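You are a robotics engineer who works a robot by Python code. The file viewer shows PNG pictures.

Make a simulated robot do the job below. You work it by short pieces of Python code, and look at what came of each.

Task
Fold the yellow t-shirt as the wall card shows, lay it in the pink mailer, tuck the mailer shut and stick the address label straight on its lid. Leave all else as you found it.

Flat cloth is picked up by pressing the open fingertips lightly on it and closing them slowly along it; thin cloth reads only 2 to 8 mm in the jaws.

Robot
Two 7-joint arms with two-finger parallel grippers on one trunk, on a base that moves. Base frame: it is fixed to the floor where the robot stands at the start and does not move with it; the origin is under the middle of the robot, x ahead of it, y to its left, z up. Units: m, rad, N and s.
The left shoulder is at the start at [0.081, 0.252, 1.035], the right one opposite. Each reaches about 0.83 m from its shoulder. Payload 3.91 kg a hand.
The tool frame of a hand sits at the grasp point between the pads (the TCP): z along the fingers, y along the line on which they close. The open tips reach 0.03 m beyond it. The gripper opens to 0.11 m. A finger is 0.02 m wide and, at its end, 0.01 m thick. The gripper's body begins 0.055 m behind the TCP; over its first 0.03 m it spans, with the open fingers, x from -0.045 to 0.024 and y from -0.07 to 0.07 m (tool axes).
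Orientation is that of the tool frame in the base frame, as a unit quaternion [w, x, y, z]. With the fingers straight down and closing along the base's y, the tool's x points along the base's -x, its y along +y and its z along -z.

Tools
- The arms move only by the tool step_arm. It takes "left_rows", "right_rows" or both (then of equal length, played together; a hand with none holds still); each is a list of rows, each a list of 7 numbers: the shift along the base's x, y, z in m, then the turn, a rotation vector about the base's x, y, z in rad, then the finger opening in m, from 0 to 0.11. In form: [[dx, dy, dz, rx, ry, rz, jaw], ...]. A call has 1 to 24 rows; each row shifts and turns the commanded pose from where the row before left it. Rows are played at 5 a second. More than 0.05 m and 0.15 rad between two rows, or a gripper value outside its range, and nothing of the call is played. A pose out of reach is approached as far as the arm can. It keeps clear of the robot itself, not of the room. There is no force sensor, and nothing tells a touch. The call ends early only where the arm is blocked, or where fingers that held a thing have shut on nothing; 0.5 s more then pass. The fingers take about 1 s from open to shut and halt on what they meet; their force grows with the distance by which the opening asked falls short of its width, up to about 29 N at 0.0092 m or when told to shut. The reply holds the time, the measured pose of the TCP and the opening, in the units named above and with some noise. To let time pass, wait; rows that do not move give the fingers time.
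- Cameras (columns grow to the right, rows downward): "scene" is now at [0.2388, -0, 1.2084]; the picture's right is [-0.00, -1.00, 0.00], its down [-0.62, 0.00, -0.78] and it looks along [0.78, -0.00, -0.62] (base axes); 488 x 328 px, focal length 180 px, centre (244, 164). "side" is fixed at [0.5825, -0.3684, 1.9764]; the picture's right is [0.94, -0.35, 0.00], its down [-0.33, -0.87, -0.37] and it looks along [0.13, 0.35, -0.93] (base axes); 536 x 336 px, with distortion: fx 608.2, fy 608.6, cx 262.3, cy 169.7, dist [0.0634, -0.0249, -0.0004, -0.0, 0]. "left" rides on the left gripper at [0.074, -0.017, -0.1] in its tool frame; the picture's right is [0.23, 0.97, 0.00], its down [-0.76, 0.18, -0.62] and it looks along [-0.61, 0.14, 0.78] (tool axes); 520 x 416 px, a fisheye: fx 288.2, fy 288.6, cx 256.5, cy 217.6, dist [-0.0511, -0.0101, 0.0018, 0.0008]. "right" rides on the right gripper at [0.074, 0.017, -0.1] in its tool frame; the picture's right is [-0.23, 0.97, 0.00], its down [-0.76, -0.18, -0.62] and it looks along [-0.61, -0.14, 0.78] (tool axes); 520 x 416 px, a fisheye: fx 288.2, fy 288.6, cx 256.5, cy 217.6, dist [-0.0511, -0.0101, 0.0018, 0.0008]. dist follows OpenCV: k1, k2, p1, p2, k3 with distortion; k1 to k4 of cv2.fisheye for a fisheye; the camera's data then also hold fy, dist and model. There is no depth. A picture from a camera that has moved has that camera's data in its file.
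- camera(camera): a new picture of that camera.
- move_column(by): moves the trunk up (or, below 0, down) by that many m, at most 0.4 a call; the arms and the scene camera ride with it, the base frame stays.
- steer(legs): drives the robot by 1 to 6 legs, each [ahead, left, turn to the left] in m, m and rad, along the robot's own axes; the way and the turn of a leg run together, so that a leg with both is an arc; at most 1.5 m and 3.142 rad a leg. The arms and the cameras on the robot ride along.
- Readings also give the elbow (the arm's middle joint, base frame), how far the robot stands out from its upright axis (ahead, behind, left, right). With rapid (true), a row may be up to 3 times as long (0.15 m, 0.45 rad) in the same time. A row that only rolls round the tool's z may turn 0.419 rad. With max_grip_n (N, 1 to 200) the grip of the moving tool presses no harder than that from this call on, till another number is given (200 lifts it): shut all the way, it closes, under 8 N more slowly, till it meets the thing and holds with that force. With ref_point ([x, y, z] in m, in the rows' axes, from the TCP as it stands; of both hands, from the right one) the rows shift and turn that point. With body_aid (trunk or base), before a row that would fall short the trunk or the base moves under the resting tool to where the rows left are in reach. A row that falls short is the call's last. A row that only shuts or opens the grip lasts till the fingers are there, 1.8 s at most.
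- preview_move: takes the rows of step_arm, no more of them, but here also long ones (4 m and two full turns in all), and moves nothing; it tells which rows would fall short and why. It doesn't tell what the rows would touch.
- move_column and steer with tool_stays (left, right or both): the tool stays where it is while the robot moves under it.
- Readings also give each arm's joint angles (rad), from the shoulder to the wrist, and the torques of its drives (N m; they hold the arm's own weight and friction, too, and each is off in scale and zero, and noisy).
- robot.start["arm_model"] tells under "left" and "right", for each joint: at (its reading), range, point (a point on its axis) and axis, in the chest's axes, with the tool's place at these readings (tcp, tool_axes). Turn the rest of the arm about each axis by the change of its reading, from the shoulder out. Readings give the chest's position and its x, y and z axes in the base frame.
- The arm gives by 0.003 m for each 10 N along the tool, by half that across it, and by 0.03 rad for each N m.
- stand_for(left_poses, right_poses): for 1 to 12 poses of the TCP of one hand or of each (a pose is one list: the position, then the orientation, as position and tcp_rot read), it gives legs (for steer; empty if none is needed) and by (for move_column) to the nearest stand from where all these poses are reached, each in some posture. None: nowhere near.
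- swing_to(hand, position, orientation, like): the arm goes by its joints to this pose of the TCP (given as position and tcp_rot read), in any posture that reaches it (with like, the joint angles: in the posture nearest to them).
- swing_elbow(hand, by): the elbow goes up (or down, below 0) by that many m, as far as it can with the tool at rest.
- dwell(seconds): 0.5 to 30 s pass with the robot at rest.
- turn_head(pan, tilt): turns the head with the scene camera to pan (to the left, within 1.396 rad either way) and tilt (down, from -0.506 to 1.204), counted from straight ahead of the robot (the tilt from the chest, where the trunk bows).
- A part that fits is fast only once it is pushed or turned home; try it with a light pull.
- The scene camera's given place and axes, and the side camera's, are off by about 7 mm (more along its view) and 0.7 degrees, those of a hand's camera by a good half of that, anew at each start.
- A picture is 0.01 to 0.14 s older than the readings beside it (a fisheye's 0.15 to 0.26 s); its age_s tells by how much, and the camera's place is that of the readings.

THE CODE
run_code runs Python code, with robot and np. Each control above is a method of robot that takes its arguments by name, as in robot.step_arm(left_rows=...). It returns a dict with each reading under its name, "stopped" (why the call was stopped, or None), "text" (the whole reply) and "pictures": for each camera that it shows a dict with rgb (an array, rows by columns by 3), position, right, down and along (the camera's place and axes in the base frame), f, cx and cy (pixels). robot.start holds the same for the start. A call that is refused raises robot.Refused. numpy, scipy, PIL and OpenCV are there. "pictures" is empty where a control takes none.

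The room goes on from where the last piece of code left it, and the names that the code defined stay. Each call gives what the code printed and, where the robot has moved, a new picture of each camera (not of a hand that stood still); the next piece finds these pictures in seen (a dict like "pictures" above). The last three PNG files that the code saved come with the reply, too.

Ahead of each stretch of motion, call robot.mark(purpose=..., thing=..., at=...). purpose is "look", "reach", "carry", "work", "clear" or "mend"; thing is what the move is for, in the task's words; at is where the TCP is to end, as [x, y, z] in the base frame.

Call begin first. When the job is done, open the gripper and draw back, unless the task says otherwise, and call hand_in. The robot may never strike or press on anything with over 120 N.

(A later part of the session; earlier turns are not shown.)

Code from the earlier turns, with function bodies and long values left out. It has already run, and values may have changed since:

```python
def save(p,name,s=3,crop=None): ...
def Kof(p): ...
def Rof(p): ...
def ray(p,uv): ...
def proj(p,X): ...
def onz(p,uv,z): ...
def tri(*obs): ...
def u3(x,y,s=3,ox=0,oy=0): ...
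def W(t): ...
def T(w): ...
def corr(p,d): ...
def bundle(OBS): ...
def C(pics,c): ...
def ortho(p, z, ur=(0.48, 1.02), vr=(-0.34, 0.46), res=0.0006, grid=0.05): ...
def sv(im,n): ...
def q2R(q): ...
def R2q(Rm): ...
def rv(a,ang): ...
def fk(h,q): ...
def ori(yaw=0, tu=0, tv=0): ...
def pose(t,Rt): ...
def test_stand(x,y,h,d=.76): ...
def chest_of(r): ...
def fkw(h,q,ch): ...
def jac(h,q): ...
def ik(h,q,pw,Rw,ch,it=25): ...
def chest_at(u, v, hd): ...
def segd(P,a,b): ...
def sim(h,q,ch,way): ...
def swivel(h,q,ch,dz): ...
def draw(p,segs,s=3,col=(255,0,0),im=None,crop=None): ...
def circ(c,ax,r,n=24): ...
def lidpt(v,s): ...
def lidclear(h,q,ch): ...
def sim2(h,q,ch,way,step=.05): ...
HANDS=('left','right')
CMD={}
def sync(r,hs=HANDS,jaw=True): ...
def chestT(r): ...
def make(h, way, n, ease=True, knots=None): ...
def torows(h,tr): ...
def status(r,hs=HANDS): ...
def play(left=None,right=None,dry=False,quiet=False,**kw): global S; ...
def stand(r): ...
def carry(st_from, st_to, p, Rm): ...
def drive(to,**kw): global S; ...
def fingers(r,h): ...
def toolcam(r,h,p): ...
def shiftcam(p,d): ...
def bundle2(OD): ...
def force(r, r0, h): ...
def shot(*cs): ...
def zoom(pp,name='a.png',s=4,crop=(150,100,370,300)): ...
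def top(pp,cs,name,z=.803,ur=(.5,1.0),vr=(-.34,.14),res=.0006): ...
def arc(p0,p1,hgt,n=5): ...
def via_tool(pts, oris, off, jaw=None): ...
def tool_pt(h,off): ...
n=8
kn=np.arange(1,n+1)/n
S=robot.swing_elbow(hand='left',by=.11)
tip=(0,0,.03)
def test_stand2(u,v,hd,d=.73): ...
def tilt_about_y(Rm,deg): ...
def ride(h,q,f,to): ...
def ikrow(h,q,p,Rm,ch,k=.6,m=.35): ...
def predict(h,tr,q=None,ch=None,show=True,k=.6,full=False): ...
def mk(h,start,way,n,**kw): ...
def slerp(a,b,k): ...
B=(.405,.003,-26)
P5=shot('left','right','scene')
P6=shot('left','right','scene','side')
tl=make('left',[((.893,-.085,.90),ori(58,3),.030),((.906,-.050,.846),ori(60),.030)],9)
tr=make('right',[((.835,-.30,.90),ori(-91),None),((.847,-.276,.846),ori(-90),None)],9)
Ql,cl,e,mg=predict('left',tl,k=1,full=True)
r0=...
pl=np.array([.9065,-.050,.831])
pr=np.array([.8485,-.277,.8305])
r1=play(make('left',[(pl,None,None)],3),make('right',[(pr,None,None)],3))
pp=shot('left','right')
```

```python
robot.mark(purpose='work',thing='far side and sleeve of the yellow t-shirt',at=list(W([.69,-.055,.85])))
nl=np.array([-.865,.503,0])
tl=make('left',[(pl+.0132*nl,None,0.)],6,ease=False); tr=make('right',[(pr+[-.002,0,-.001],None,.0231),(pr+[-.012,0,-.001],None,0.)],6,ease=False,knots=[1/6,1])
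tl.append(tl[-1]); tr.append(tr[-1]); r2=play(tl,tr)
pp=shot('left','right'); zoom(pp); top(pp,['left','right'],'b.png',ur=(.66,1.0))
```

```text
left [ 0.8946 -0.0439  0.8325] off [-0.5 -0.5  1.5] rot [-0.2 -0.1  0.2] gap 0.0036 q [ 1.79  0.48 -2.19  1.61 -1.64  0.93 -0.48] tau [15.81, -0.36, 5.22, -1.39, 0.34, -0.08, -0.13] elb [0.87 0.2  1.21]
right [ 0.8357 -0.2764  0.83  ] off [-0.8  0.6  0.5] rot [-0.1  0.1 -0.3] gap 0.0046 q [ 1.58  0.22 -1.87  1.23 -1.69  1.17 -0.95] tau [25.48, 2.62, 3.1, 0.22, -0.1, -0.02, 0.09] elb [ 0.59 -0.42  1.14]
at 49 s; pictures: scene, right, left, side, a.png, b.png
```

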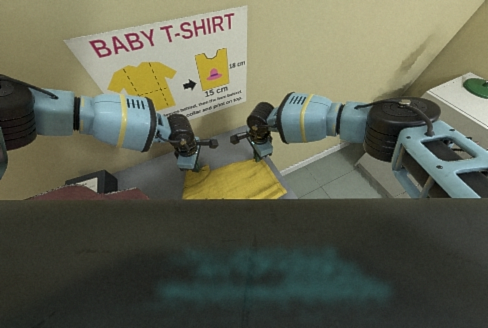

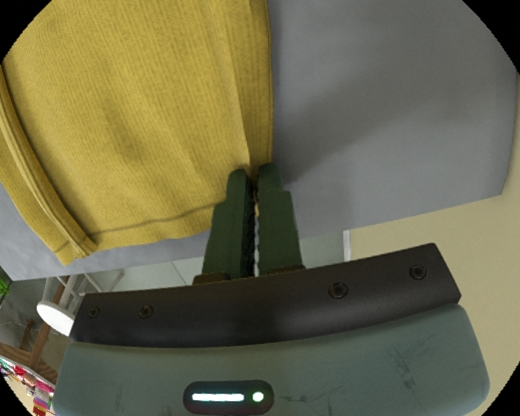

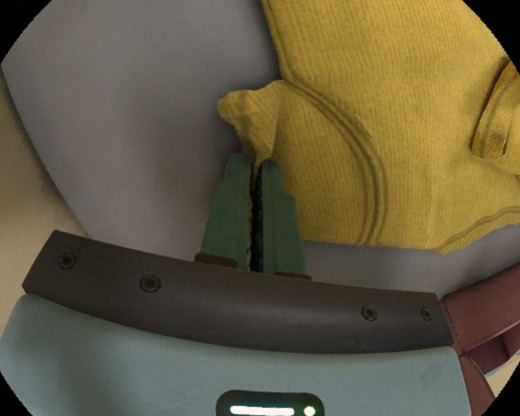

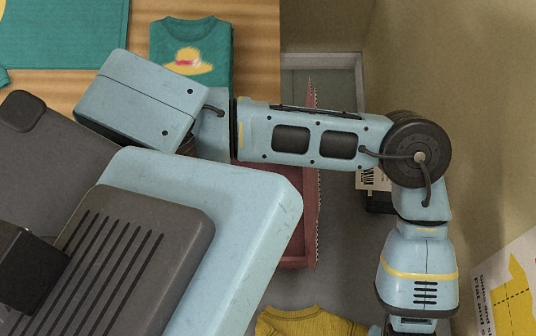

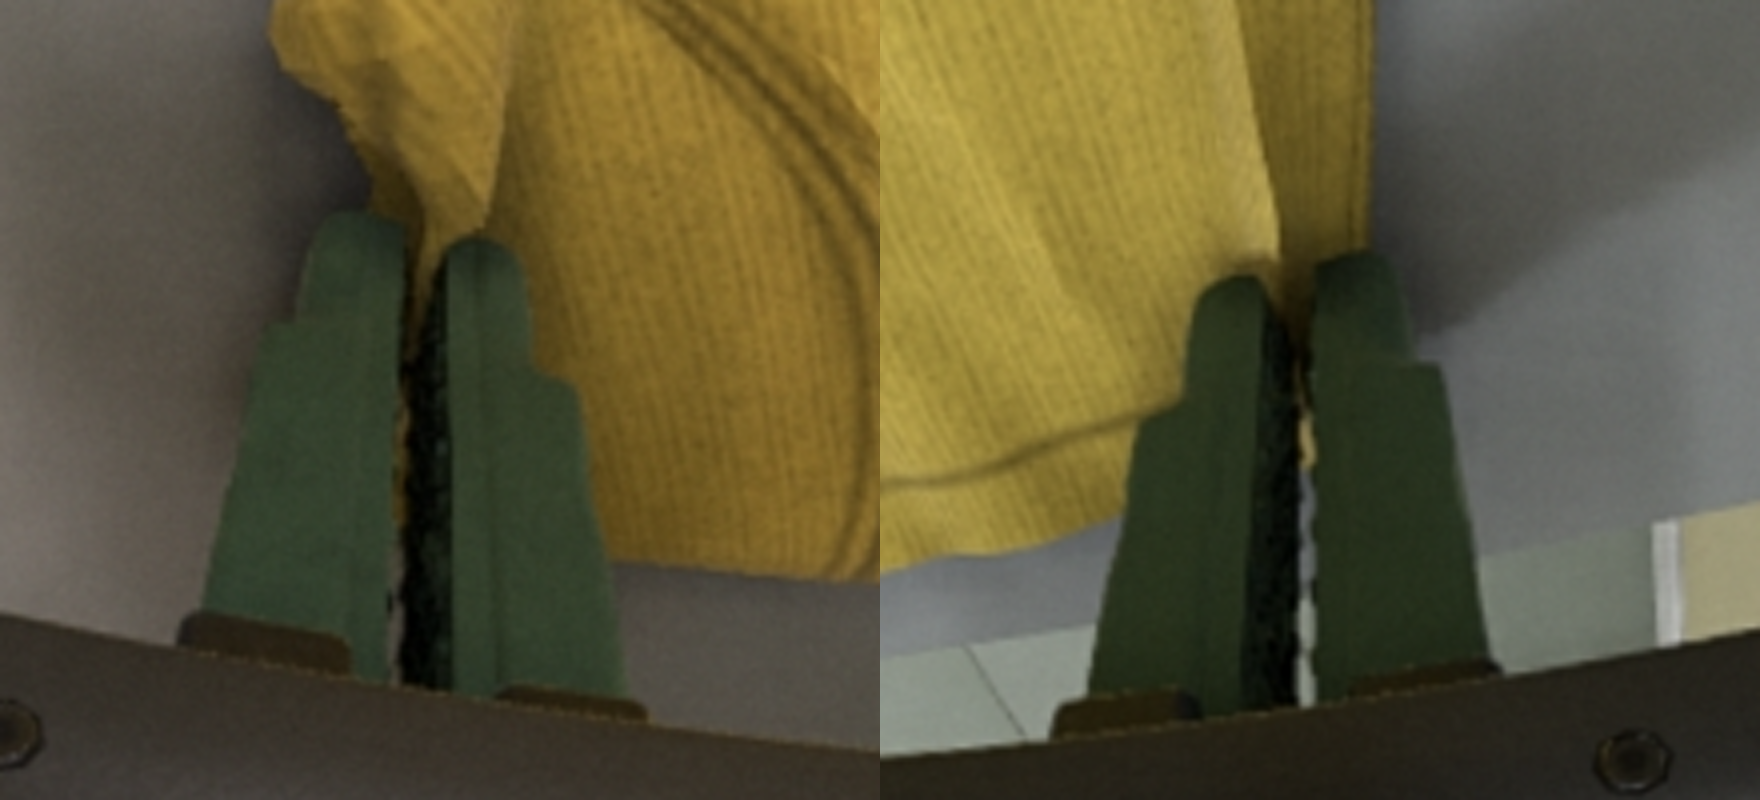

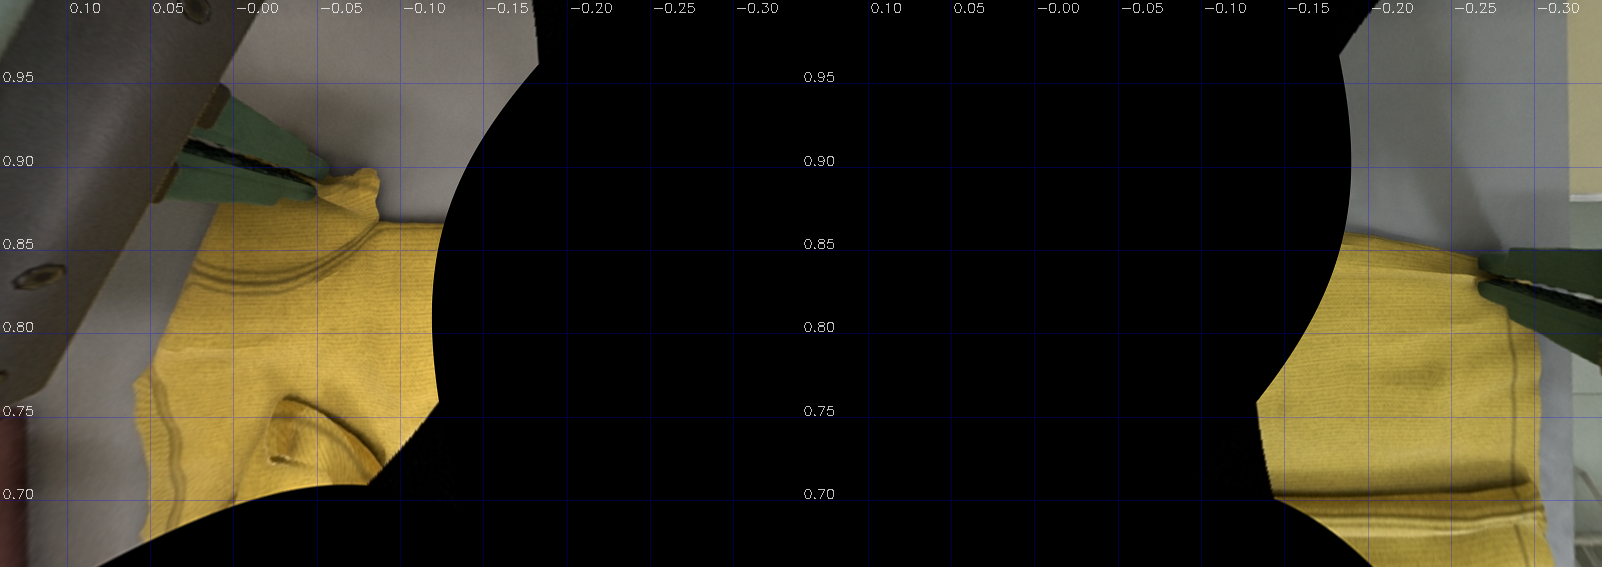

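```python
R0=ori(60); R1=ori(120,40,25)
wl=via_tool(arc(tool_pt('left',tip),(.715,-.046,.832),.052,n),[slerp(R0,R1,k) for k in kn],tip)
wr=via_tool(arc(tool_pt('right',tip),(.791,-.277,.820),.012,n),[ori(-90,32*k) for k in kn],tip)
tl=make('left',wl,16,knots=kn); tr=make('right',wr,16,knots=kn)
Q,cl,e,mg=predict('left',tl,k=1,full=True); predict('right',tr,k=1)
pv=robot.preview_move(left_rows=torows('left',tl),right_rows=torows('right',tr))['text']; print(pv)
if pv.startswith('every') and cl>.018:
    play(tl,tr); pp=shot('left','right','side','scene'); zoom({h:pp[h] for h in HANDS},s=3,crop=(100,0,400,300)); top(pp,['left','right'],'b.png',ur=(.6,.9),z=.807)
```

```text
left q [ 1.67 -0.17 -2.3   1.92 -1.97  1.79  1.51] err 0.0000 margin 0.21 lid 0.026 step 0.22 elbow [0.79 0.01 1.16]
right q [ 1.53  0.57 -1.94  1.9  -2.59  0.95 -0.26] err 0.0001 margin 0.27 lid 0.300 step 0.10 elbow [ 0.5  -0.5   1.14]
every row is in reach
left [ 0.6945 -0.0561  0.8531] off [-1.2 -0.4  0.3] rot [ 0.3 -0.   0.1] gap 0.0035 q [ 1.61 -0.13 -2.25  1.92 -2.02  1.87  1.48] tau [12.65, -1.52, 5.79, 0.72, 0.11, 0.46, -0.06] elb [0.8  0.02 1.15]
right [ 0.7748 -0.2768  0.8462] off [-0.3  0.2  0.8] rot [ 0.2 -0.1  0.2] gap 0.0043 q [ 1.53  0.57 -1.95  1.91 -2.6   0.94 -0.25] tau [19.92, 2.68, 3.9, 1.3, -0.55, -0.15, 0.08] elb [ 0.51 -0.5   1.14]
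at 52 s; pictures: scene, right, left, side, a.png, b.png
```

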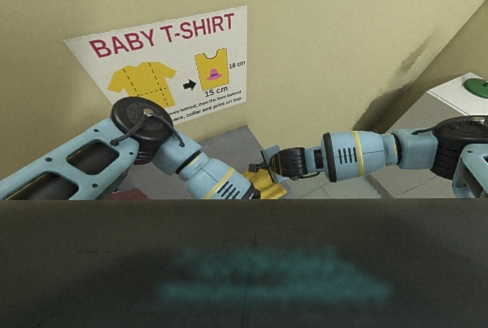

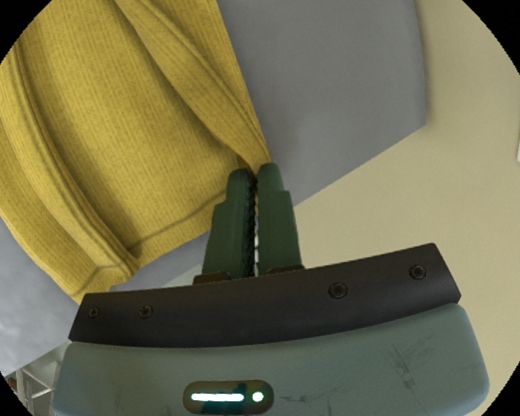

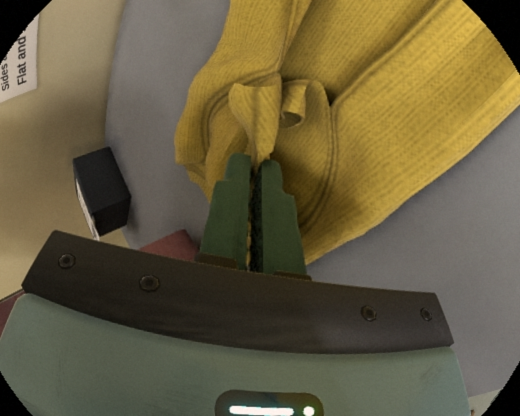

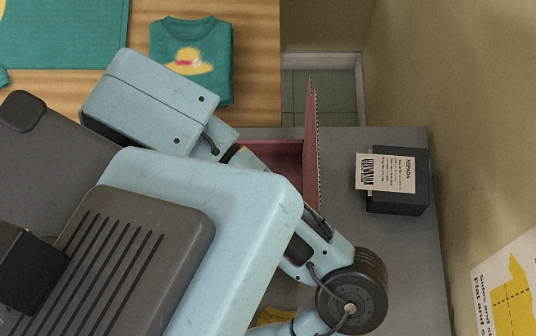

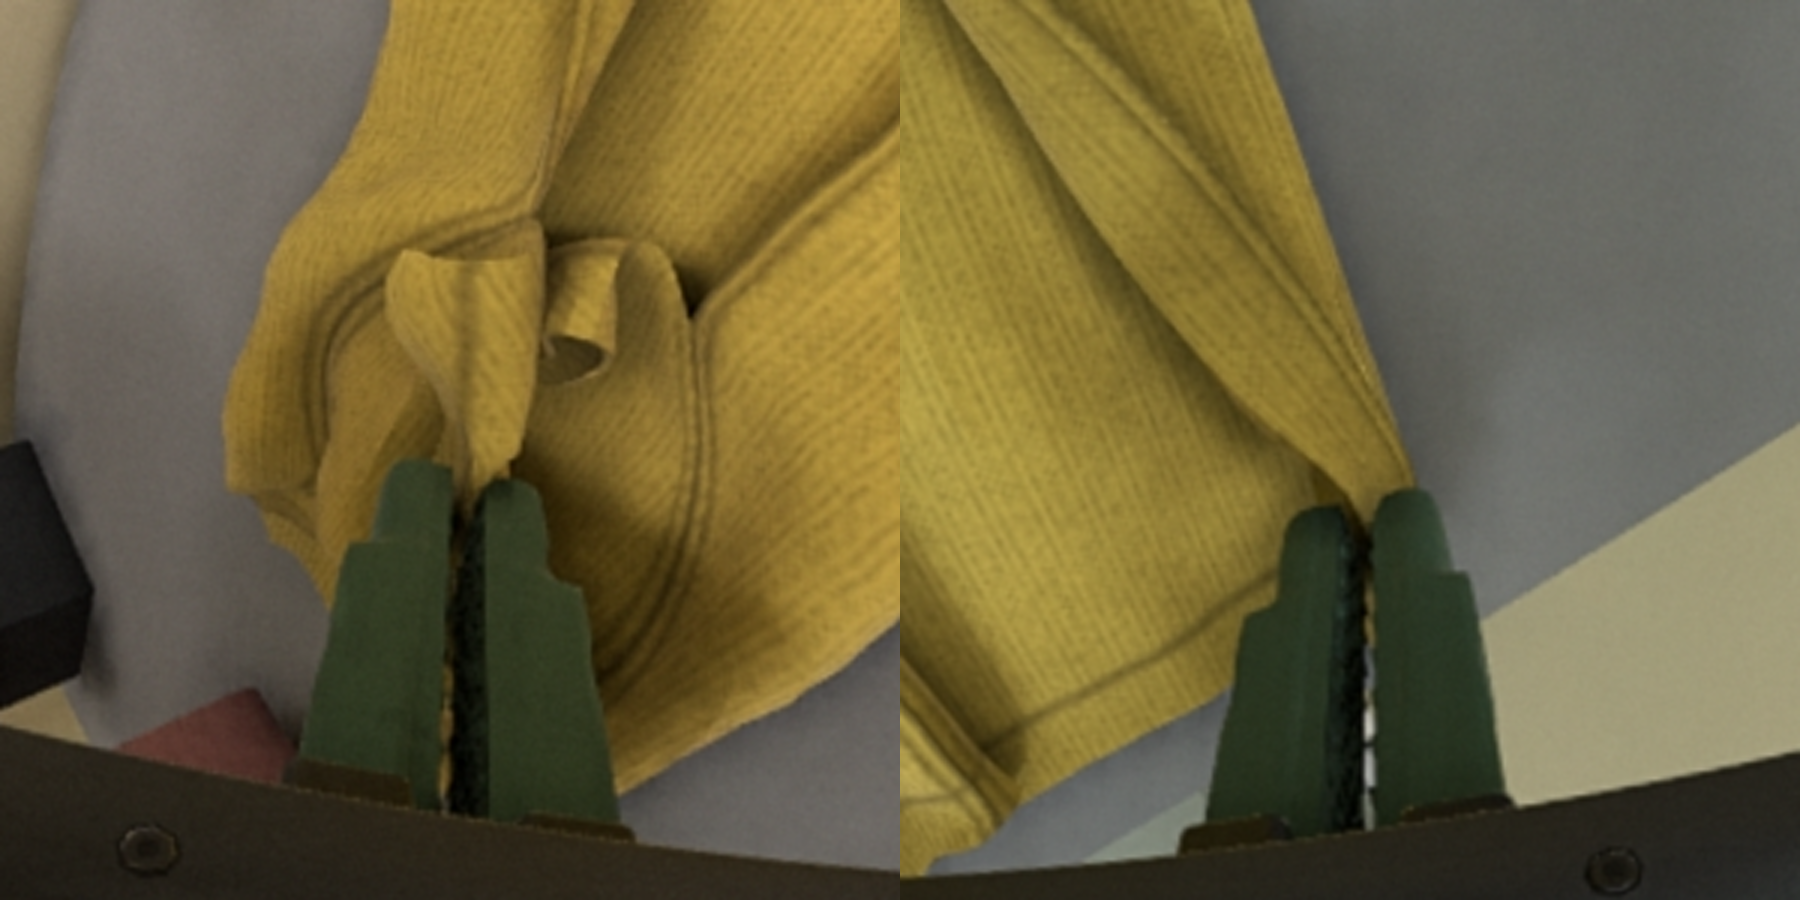

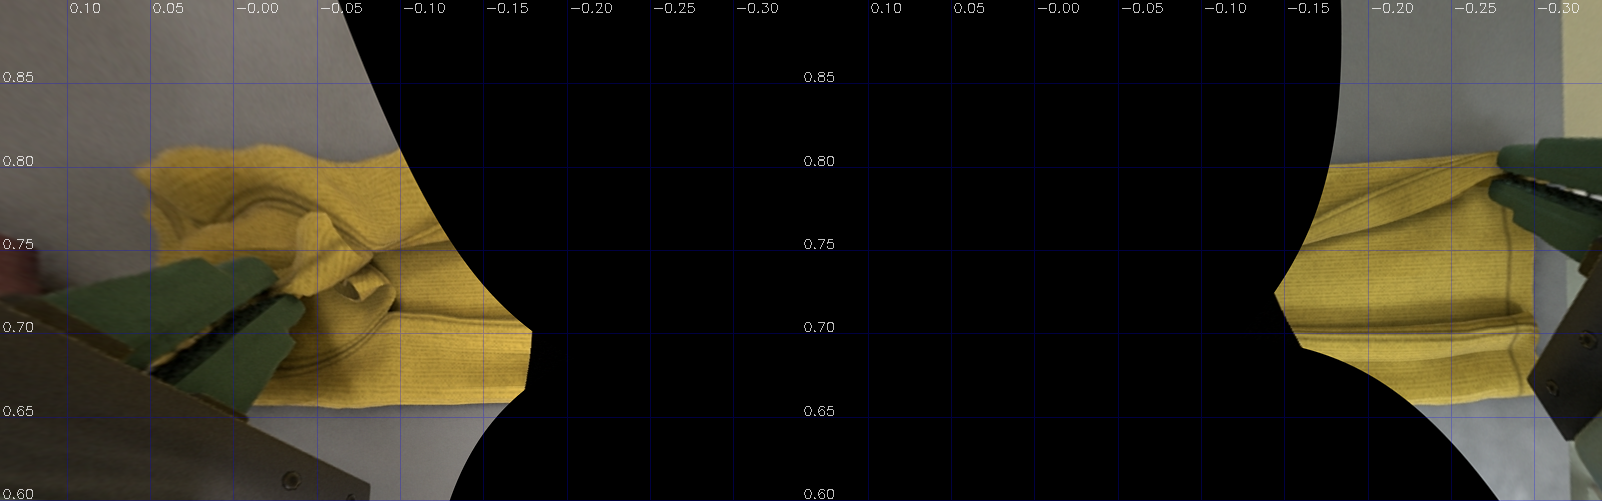

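```python
robot.mark(purpose='clear',thing='far side and sleeve of the yellow t-shirt',at=list(W([.68,-.08,.89])))
wl=[via_tool([(.707,-.050,.834)],[ori(120,32,22)],tip,.016)[0],via_tool([(.680,-.066,.834)],[ori(120,14,14)],tip,.03)[0],via_tool([(.672,-.075,.865)],[ori(120,10,12)],tip,.03)[0]]
wr=[via_tool([(.783,-.277,.821)],[ori(-90,21)],tip,.018)[0],via_tool([(.752,-.277,.816)],[ori(-90,0)],tip,.036)[0],via_tool([(.748,-.28,.85)],[ori(-88,0)],tip,.036)[0]]
tl=make('left',wl,11,knots=[3/11,8/11,1],ease=False); tr=make('right',wr,11,knots=[3/11,8/11,1],ease=False)
Q,cl,e,mg=predict('left',tl,k=1,full=True); predict('right',tr,k=1)
pv=robot.preview_move(left_rows=torows('left',tl),right_rows=torows('right',tr))['text']; print(pv)
if pv.startswith('every') and cl>.018:
    play(tl,tr); pp=shot('left','right','side','scene'); top(pp,['left','right'],'b.png',ur=(.6,.9),z=.81)
```

```text
left q [ 1.72  0.1  -2.    2.06 -1.82  1.5   1.4 ] err 0.0000 margin 0.21 lid 0.005 step 0.07 elbow [0.84 0.08 1.19]
right q [ 1.73  0.45 -1.95  1.74 -1.73  1.17 -0.72] err 0.0000 margin 0.38 lid 0.300 step 0.12 elbow [ 0.55 -0.48  1.19]
every row is in reach
at 52 s; pictures: scene, side
```

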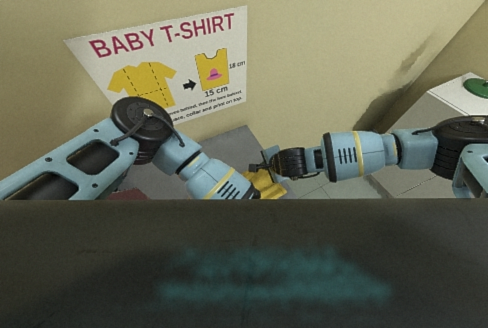

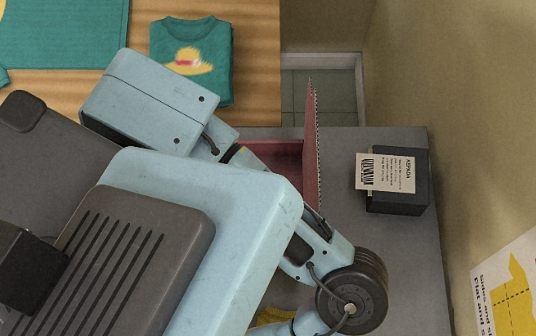

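```python
wl=[via_tool([(.706,-.051,.836)],[ori(120,38,25)],tip,.016)[0],via_tool([(.688,-.066,.841)],[ori(120,33,24)],tip,.03)[0],via_tool([(.69,-.09,.875)],[ori(124,25,20)],tip,.03)[0]]
tl=make('left',wl,11,knots=[3/11,8/11,1],ease=False)
Ql,cl,e,mg=predict('left',tl,k=1,full=True); Qr=predict('right',tr,k=1)
RL=ori(180,-10); RR=ori(0,12)
t=mk('left',tl[-1],[((.77,-.22,.905),ori(160,0,5),.03),((.80,-.279,.85),RL,.03),((.80,-.279,.832),RL,.03)],14); q1=predict('left',t,Ql[-1],k=1)[-1]
t=mk('right',tr[-1],[((.68,-.30,.89),ori(-30,8),.03),((.675,-.279,.832),RR,.03)],14); q2=predict('right',t,Qr[-1],k=1)[-1]
for dz in(0,.04):
  for tv in(0,10,20):
    t=mk('left',((.80,-.267,.832),RL),via_tool(arc((.795,-.267,.802),(.78,.012,.845),.095,n),[ori(180,-10,tv*k) for k in kn],tip),20,knots=kn)
    print(dz,tv,end=' '); predict('left',t,swivel('left',q1,chestT(S),dz),k=1)
t=mk('right',((.675,-.267,.832),RR),via_tool(arc((.68,-.267,.802),(.67,.012,.845),.095,n),[ori(0,12,10*k) for k in kn],tip),20,knots=kn); predict('right',t,q2,k=1);
```

```text
left q [ 1.76 -0.1  -2.07  1.93 -1.79  1.69  1.49] err 0.0001 margin 0.19 lid 0.033 step 0.05 elbow [0.81 0.02 1.2 ]
right q [ 1.73  0.45 -1.95  1.74 -1.73  1.17 -0.72] err 0.0000 margin 0.38 lid 0.300 step 0.12 elbow [ 0.55 -0.48  1.19]
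left q [ 1.46 -0.17 -1.71  0.79 -1.59  1.29  1.42] err 0.0000 margin 0.23 lid 0.012 step 0.18 elbow [0.77 0.01 1.12]
right q [ 1.75  0.55 -2.23  2.06 -2.24  0.94 -1.81] err 0.0001 margin 0.34 lid 0.290 step 0.14 elbow [ 0.52 -0.5   1.19]
0 0 left q [ 1.54  0.79 -1.8   2.05 -1.77  1.26  1.74] err 0.0001 margin 0.30 lid -0.015 step 0.13 elbow [0.85 0.3  1.16]
0 10 left q [ 1.57  0.66 -1.83  1.96 -1.7   1.41  1.79] err 0.0001 margin 0.30 lid -0.012 step 0.12 elbow [0.86 0.26 1.16]
0 20 left q [ 1.59  0.54 -1.86  1.85 -1.63  1.54  1.82] err 0.0001 margin 0.29 lid -0.013 step 0.12 elbow [0.87 0.22 1.16]
0.04 0 left q [ 1.89  0.66 -2.23  2.05 -1.62  0.95  1.78] err 0.0002 margin 0.24 lid 0.005 step 0.13 elbow [0.87 0.26 1.23]
0.04 10 left q [ 1.9   0.53 -2.24  1.96 -1.51  1.09  1.8 ] err 0.0001 margin 0.24 lid 0.017 step 0.12 elbow [0.87 0.22 1.24]
0.04 20 left q [ 1.88  0.41 -2.24  1.85 -1.41  1.23  1.8 ] err 0.0001 margin 0.23 lid 0.033 step 0.12 elbow [0.87 0.18 1.23]
right q [ 1.6  -0.1  -1.99  1.95 -2.18  1.16 -1.34] err 0.0001 margin 0.27 lid 0.084 step 0.09 elbow [ 0.63 -0.32  1.15]
at 52 s; pictures: none, as the robot has not moved
```

```python
play(tl,tr); pp=shot('left','right','side','scene'); top(pp,['left','right'],'b.png',ur=(.6,.9),z=.81)
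```

```text
left [ 0.6763 -0.0994  0.901 ] off [-1.  -0.1  0.5] rot [-0.3  0.   0.1] gap 0.0295 q [ 1.71 -0.08 -2.03  1.93 -1.83  1.74  1.48] tau [13.28, -1.82, 6.68, -0.41, 0.12, 0.43, -0.05] elb [0.81 0.03 1.18]
right [ 0.7475 -0.2797  0.8803] off [-0.5  0.3  0.3] rot [ 0.   0.  -0.3] gap 0.036 q [ 1.72  0.46 -1.94  1.74 -1.74  1.18 -0.71] tau [23.57, 2.43, 3.89, 0.53, -0.09, -0.05, 0.13] elb [ 0.55 -0.48  1.19]
at 55 s; pictures: scene, right, left, side, b.png
```

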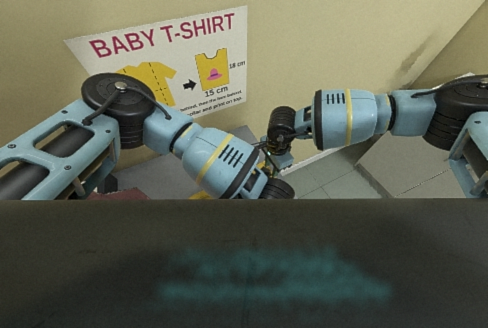

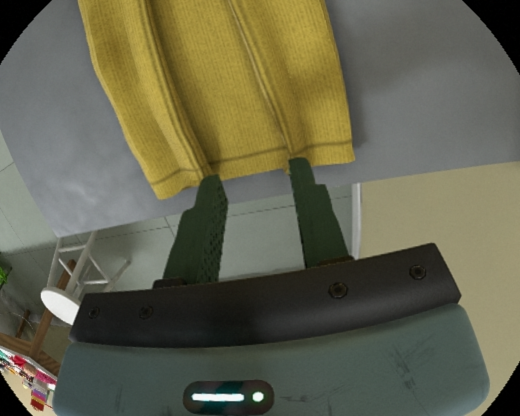

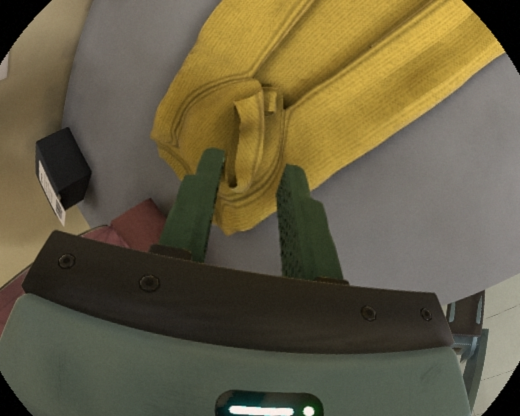

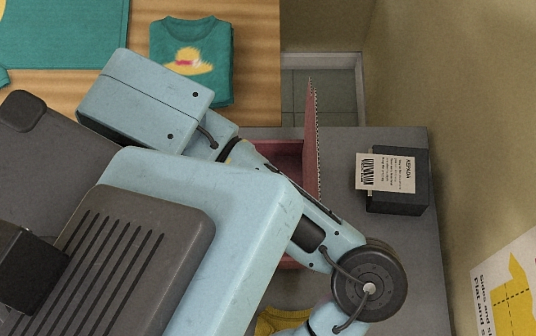

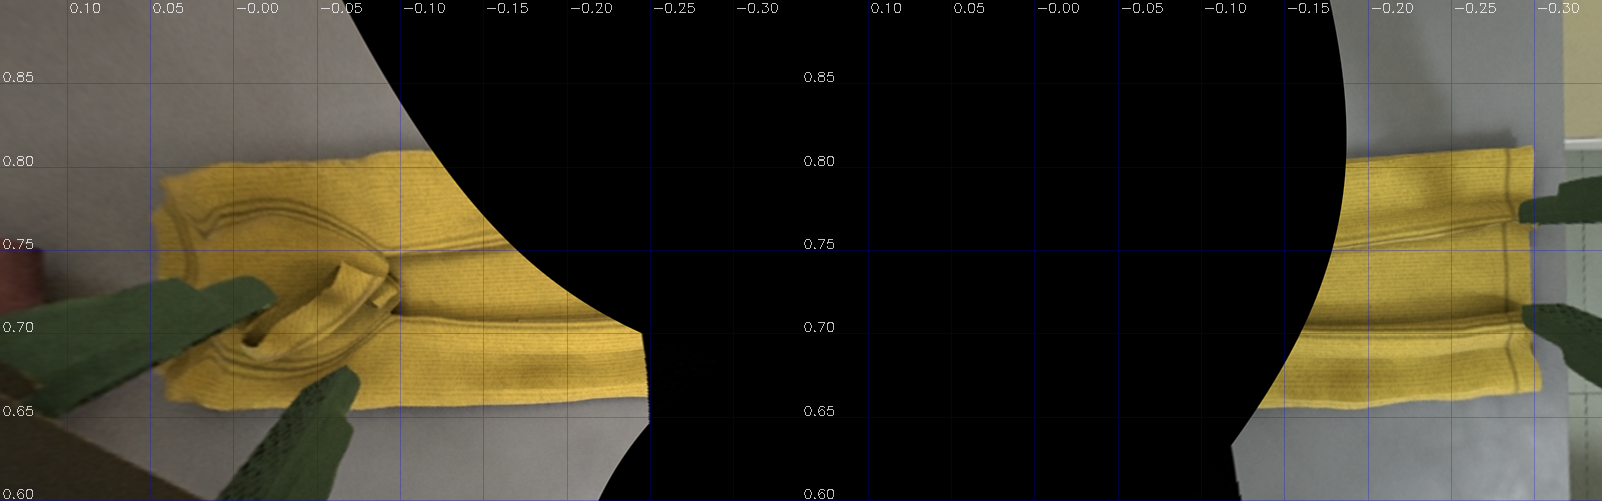

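```python
def spheres(p,Rm):
    pts=[((.074,0,-.1),.03),((.05,0,-.13),.02),((0,0,-.19),.06),((0,0,-.13),.05),((0,0,0),.02)]+[((-.01,y,-.08),.04) for y in(-.04,0,.04)]
    return np.array([p+Rm@np.array(a) for a,r in pts]),np.array([r for a,r in pts])
def handgap(tl,tr):
    out=[]
    for a,b in zip(tl,tr):
        A_,ra=spheres(a[0],a[1]); B_,rb=spheres(b[0],b[1]); out.append((np.linalg.norm(A_[:,None]-B_[None],axis=2)-ra[:,None]-rb[None]).min())
    return np.round(out,3)
RL=ori(180,-7); RR=ori(0,9)
def tcp_for(tp,Rm): return np.array(tp,float)-Rm@np.array(tip)
tl=make('left',[((.735,-.10,.905),ori(145,14,12),.032),((.79,-.20,.89),ori(170,-3,3),.032),(tcp_for((.792,-.277,.828),RL),RL,.032)],16,knots=[.35,.7,1],ease=False)
tr=make('right',[((.705,-.305,.885),ori(-50,3),.032),((.675,-.295,.878),ori(-14,8),.032),(tcp_for((.684,-.280,.828),RR),RR,.032)],16,knots=[.35,.7,1],ease=False)
print(handgap(tl,tr))
for dz in(0,.03,.05):
    predict('left',tl,swivel('left',S['left_joint angles'],chestT(S),dz),k=1)
predict('right',tr,k=1)
print(robot.preview_move(left_rows=torows('left',tl),right_rows=torows('right',tr))['text'])
```

```text
[-0.016 -0.022  0.001  0.031  0.037  0.047  0.043  0.023  0.007  0.005  0.014  0.02   0.028  0.034  0.039  0.039]
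left q [ 1.51 -0.12 -1.71  0.95 -1.64  1.32  1.54] err 0.0000 margin 0.28 lid -0.010 step 0.12 elbow [0.79 0.02 1.13]
left q [ 1.55 -0.13 -1.8   0.95 -1.55  1.27  1.54] err 0.0000 margin 0.27 lid 0.004 step 0.12 elbow [0.79 0.02 1.14]
left q [ 1.58 -0.14 -1.85  0.95 -1.49  1.24  1.54] err 0.0000 margin 0.26 lid 0.014 step 0.12 elbow [0.79 0.01 1.15]
right q [ 1.8   0.56 -2.18  2.07 -2.09  0.98 -1.9 ] err 0.0001 margin 0.38 lid 0.287 step 0.11 elbow [ 0.52 -0.51  1.21]
every row is in reach
at 55 s; pictures: scene, side
```

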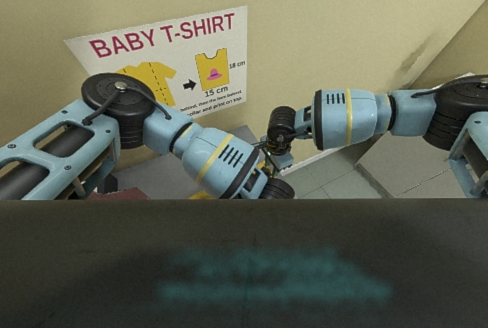

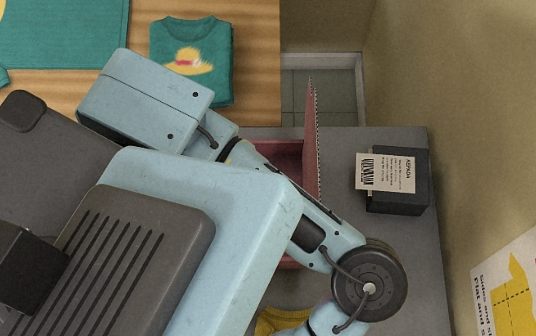

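```python
for h in HANDS: print(h,spheres(*CMD[h][:2])[0][[0,2]])
best=[]
for z1 in(.92,.95):
  for u1,v1 in((.70,-.10),(.72,-.12),(.735,-.10)):
    for z2,u2,v2 in((.93,.79,-.2),(.90,.79,-.22),(.93,.80,-.24)):
      tl=make('left',[((u1,v1,z1),ori(140,20,20),.032),((u2,v2,z2),ori(168,0,10),.032),(tcp_for((.792,-.277,.828),RL),RL,.032)],16,knots=[.35,.72,1],ease=False)
      tr=make('right',[((.735,-.315,.885),ori(-72,0),.032),((.69,-.335,.885),ori(-42,5),.032),((.66,-.31,.875),ori(-12,9),.032),(tcp_for((.684,-.280,.828),RR),RR,.032)],16,knots=[.15,.4,.72,1],ease=False)
      g=handgap(tl,tr); Q,cl,e,mg=predict('left',tl,show=False,k=1,full=True)
      best.append((round(cl,3),g[0],g[1:].min(),(u1,v1,z1),(u2,v2,z2),round(mg,2)))
for b in sorted(best,reverse=True)[:8]: print(b)
```

```text
left [[ 0.6726 -0.1939  0.9812]
 [ 0.597  -0.1582  1.0624]]
right [[ 0.7454 -0.206   0.98  ]
 [ 0.748  -0.28    1.07  ]]
(np.float64(0.025), np.float64(0.005), np.float64(0.005), (0.7, -0.1, 0.95), (0.8, -0.24, 0.93), np.float64(0.27))
(np.float64(0.025), np.float64(0.001), np.float64(-0.001), (0.72, -0.12, 0.95), (0.8, -0.24, 0.93), np.float64(0.27))
(np.float64(0.024), np.float64(-0.003), np.float64(-0.002), (0.735, -0.1, 0.95), (0.8, -0.24, 0.93), np.float64(0.27))
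(np.float64(0.023), np.float64(0.005), np.float64(0.006), (0.7, -0.1, 0.95), (0.79, -0.22, 0.9), np.float64(0.27))
(np.float64(0.023), np.float64(0.003), np.float64(-0.0), (0.7, -0.1, 0.92), (0.8, -0.24, 0.93), np.float64(0.28))
(np.float64(0.023), np.float64(-0.001), np.float64(-0.007), (0.72, -0.12, 0.92), (0.8, -0.24, 0.93), np.float64(0.28))
(np.float64(0.023), np.float64(-0.004), np.float64(-0.008), (0.735, -0.1, 0.92), (0.8, -0.24, 0.93), np.float64(0.28))
(np.float64(0.021), np.float64(0.001), np.float64(-0.001), (0.72, -0.12, 0.95), (0.79, -0.22, 0.9), np.float64(0.27))
at 55 s; pictures: none, as the robot has not moved
```

```python
robot.mark(purpose='reach',thing='hem of the yellow t-shirt',at=list(W([.74,-.279,.832])))
tl=make('left',[((.695,-.095,.95),ori(140,20,20),.032),((.805,-.235,.93),ori(168,0,10),.032),(tcp_for((.792,-.277,.828),RL),RL,.032)],16,knots=[.35,.72,1],ease=False)
tr=make('right',[((.738,-.32,.885),ori(-72,0),.032),((.69,-.34,.885),ori(-42,5),.032),((.66,-.31,.875),ori(-12,9),.032),(tcp_for((.684,-.280,.828),RR),RR,.032)],16,knots=[.15,.4,.72,1],ease=False)
print(handgap(tl,tr)); Q,cl,e,mg=predict('left',tl,k=1,full=True)
pv=robot.preview_move(left_rows=torows('left',tl),right_rows=torows('right',tr))['text']; print(pv)
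if pv.startswith('every') and cl>.018:
    r0=play(tl,tr); pp=shot('left','right'); top(pp,['left','right'],'b.png',ur=(.6,.9),z=.806); zoom(pp,s=3,crop=(110,50,410,300))
```

```text
[0.009 0.013 0.022 0.04  0.065 0.072 0.056 0.038 0.017 0.02  0.041 0.054 0.059 0.056 0.051 0.039]
left q [ 1.54 -0.13 -1.78  0.95 -1.57  1.28  1.54] err 0.0001 margin 0.27 lid 0.025 step 0.19 elbow [0.79 0.02 1.14]
every row is in reach
left [ 0.795  -0.2776  0.8582] off [-0.6 -0.6  0.4] rot [ 0.1 -0.1 -0.1] gap 0.0326 q [ 1.52 -0.13 -1.74  0.96 -1.62  1.31  1.54] tau [18.29, -2.91, 5.71, -0.36, 0.15, -0.28, -0.01] elb [0.79 0.02 1.13]
right [ 0.679  -0.2796  0.8582] off [-0.3  0.4  0.6] rot [0.2 0.1 0. ] gap 0.033 q [ 1.78  0.57 -2.16  2.07 -2.09  1.   -1.91] tau [19.99, 2.33, 2.8, 1.18, -0.27, -0.03, 0.1] elb [ 0.51 -0.51  1.2 ]
at 59 s; pictures: scene, right, left, side, b.png, a.png
```

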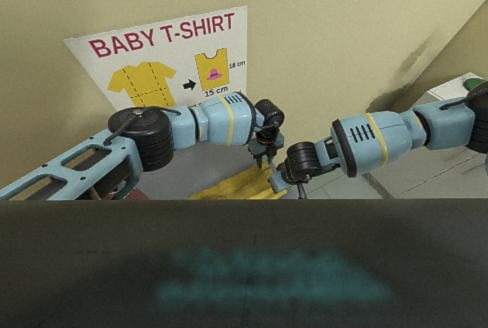

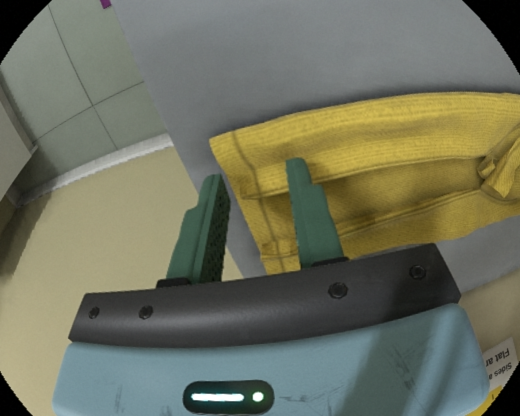

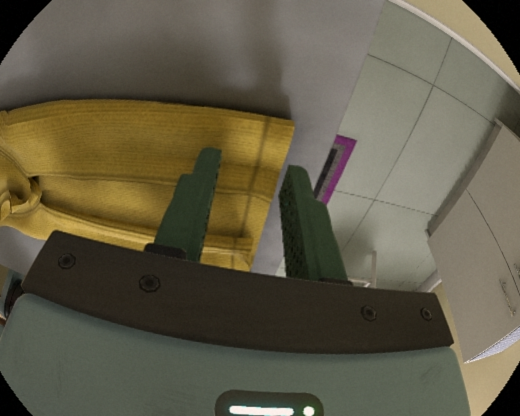

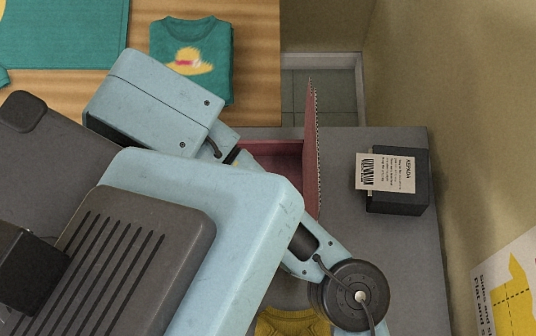

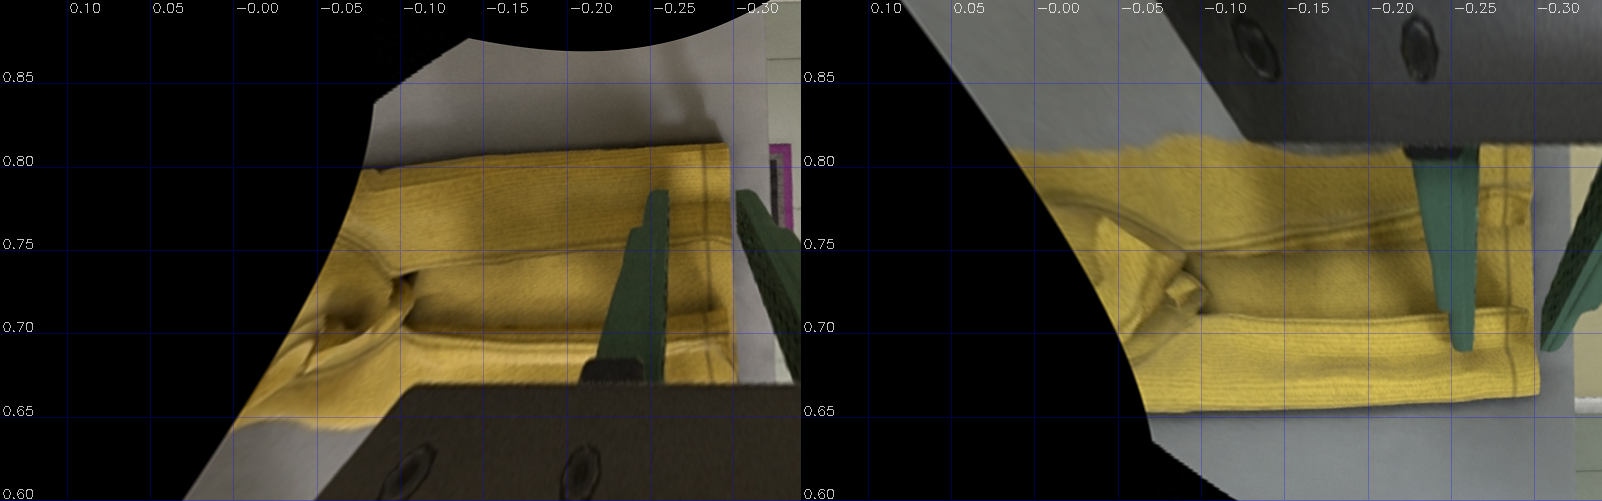

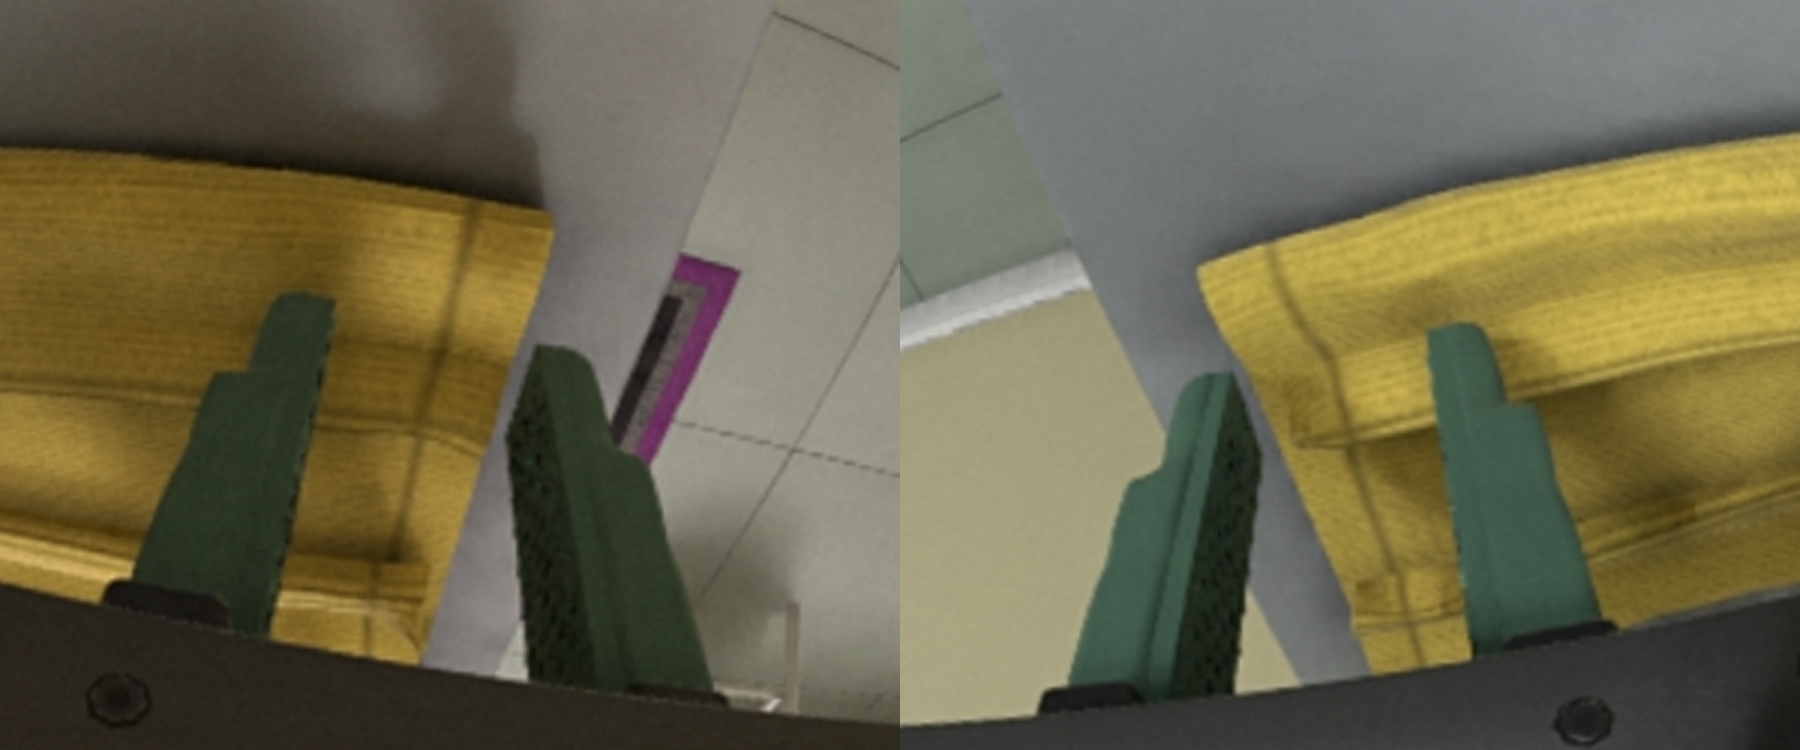

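```python
def hemfold(sl,sr,nrows=20,vend=.008,tv=15):
    wl=via_tool(arc(sl[0]+sl[1]@np.array(tip),(.781,vend+.002,.848),.098,n),[ori(180+2*k,-7,tv*k) for k in kn],tip)
    wr=via_tool(arc(sr[0]+sr[1]@np.array(tip),(.672,vend-.001,.846),.098,n),[ori(2*k,9,tv*k) for k in kn],tip)
    return mk('left',sl,wl,nrows,knots=kn),mk('right',sr,wr,nrows,knots=kn)
tl,tr=hemfold((np.array([.796,-.26,.8335]),RL),(np.array([.679,-.262,.8325]),RR))
print(handgap(tl,tr))
for dz in(0,.03,.04,.05,.06):
    q=swivel('left',S['left_joint angles'],chestT(S),dz); print(dz,q.round(2),end=' '); predict('left',tl,q,k=1)
predict('right',tr,k=1);
```

```text
[0.039 0.039 0.039 0.04  0.04  0.04  0.04  0.04  0.04  0.04  0.04  0.04  0.04  0.04  0.04  0.04  0.04  0.04  0.04  0.04 ]
0 [ 1.52 -0.13 -1.74  0.96 -1.62  1.31  1.54] left q [ 1.62  0.59 -1.88  1.94 -1.69  1.46  1.89] err 0.0001 margin 0.33 lid -0.005 step 0.11 elbow [0.87 0.24 1.17]
0.03 [ 1.64 -0.16 -1.95  0.96 -1.39  1.18  1.54] left q [ 1.84  0.49 -2.16  1.94 -1.55  1.24  1.9 ] err 0.0001 margin 0.30 lid 0.022 step 0.11 elbow [0.88 0.21 1.22]
0.04 [ 1.67 -0.17 -2.02  0.96 -1.31  1.14  1.53] left q [ 1.9   0.46 -2.23  1.94 -1.51  1.17  1.9 ] err 0.0001 margin 0.28 lid 0.023 step 0.11 elbow [0.87 0.2  1.24]
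0.05 [ 1.71 -0.19 -2.1   0.96 -1.21  1.1   1.51] left q [ 1.91  0.45 -2.24  1.94 -1.51  1.16  1.9 ] err 0.0001 margin 0.26 lid 0.023 step 0.11 elbow [0.87 0.19 1.24]
0.06 [ 1.75 -0.22 -2.18  0.96 -1.12  1.06  1.49] left q [ 1.91  0.45 -2.25  1.94 -1.5   1.16  1.9 ] err 0.0001 margin 0.23 lid 0.023 step 0.11 elbow [0.87 0.19 1.24]
right q [ 1.61 -0.03 -1.98  1.96 -2.13  1.05 -1.44] err 0.0001 margin 0.31 lid 0.084 step 0.08 elbow [ 0.63 -0.34  1.15]
at 59 s; pictures: none, as the robot has not moved
```

```python
S=robot.swing_elbow(hand='left',by=.04); r0=S
CMD['left'][2]=.0326; CMD['right'][2]=.033
pl=tcp_for((.792,-.2745,.8035),RL); pr=tcp_for((.684,-.277,.8025),RR)
tl=make('left',[(None,None,.037),(pl,None,None)],4,knots=[.1,1]); tr=make('right',[(None,None,.037),(pr,None,None)],4,knots=[.1,1])
r1=play(tl,tr); print([force(r1,r0,h) for h in HANDS])
pp=shot('left','right'); zoom(pp)
```

```text
left [ 0.7946 -0.2751  0.8348] off [-1.  -0.6  1.5] rot [ 0.  -0.2 -0.1] gap 0.0365 q [ 1.6  -0.18 -2.    0.9  -1.37  1.14  1.5 ] tau [16.87, -2.08, 4.56, -1.85, 0.23, -0.13, -0.03] elb [0.78 0.   1.15]
right [ 0.6791 -0.276   0.8342] off [-0.2  1.   2.1] rot [0.1 0.  0. ] gap 0.037 q [ 1.73  0.55 -2.17  2.02 -2.14  0.98 -1.9 ] tau [17.74, 2.49, 2.54, 1.16, -0.19, -0.2, 0.11] elb [ 0.52 -0.5   1.19]
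[array([ 0.6, -0.4,  4.7]), array([-0.7, -1.8,  6.3])]
at 61 s; pictures: scene, right, left, side, a.png
```

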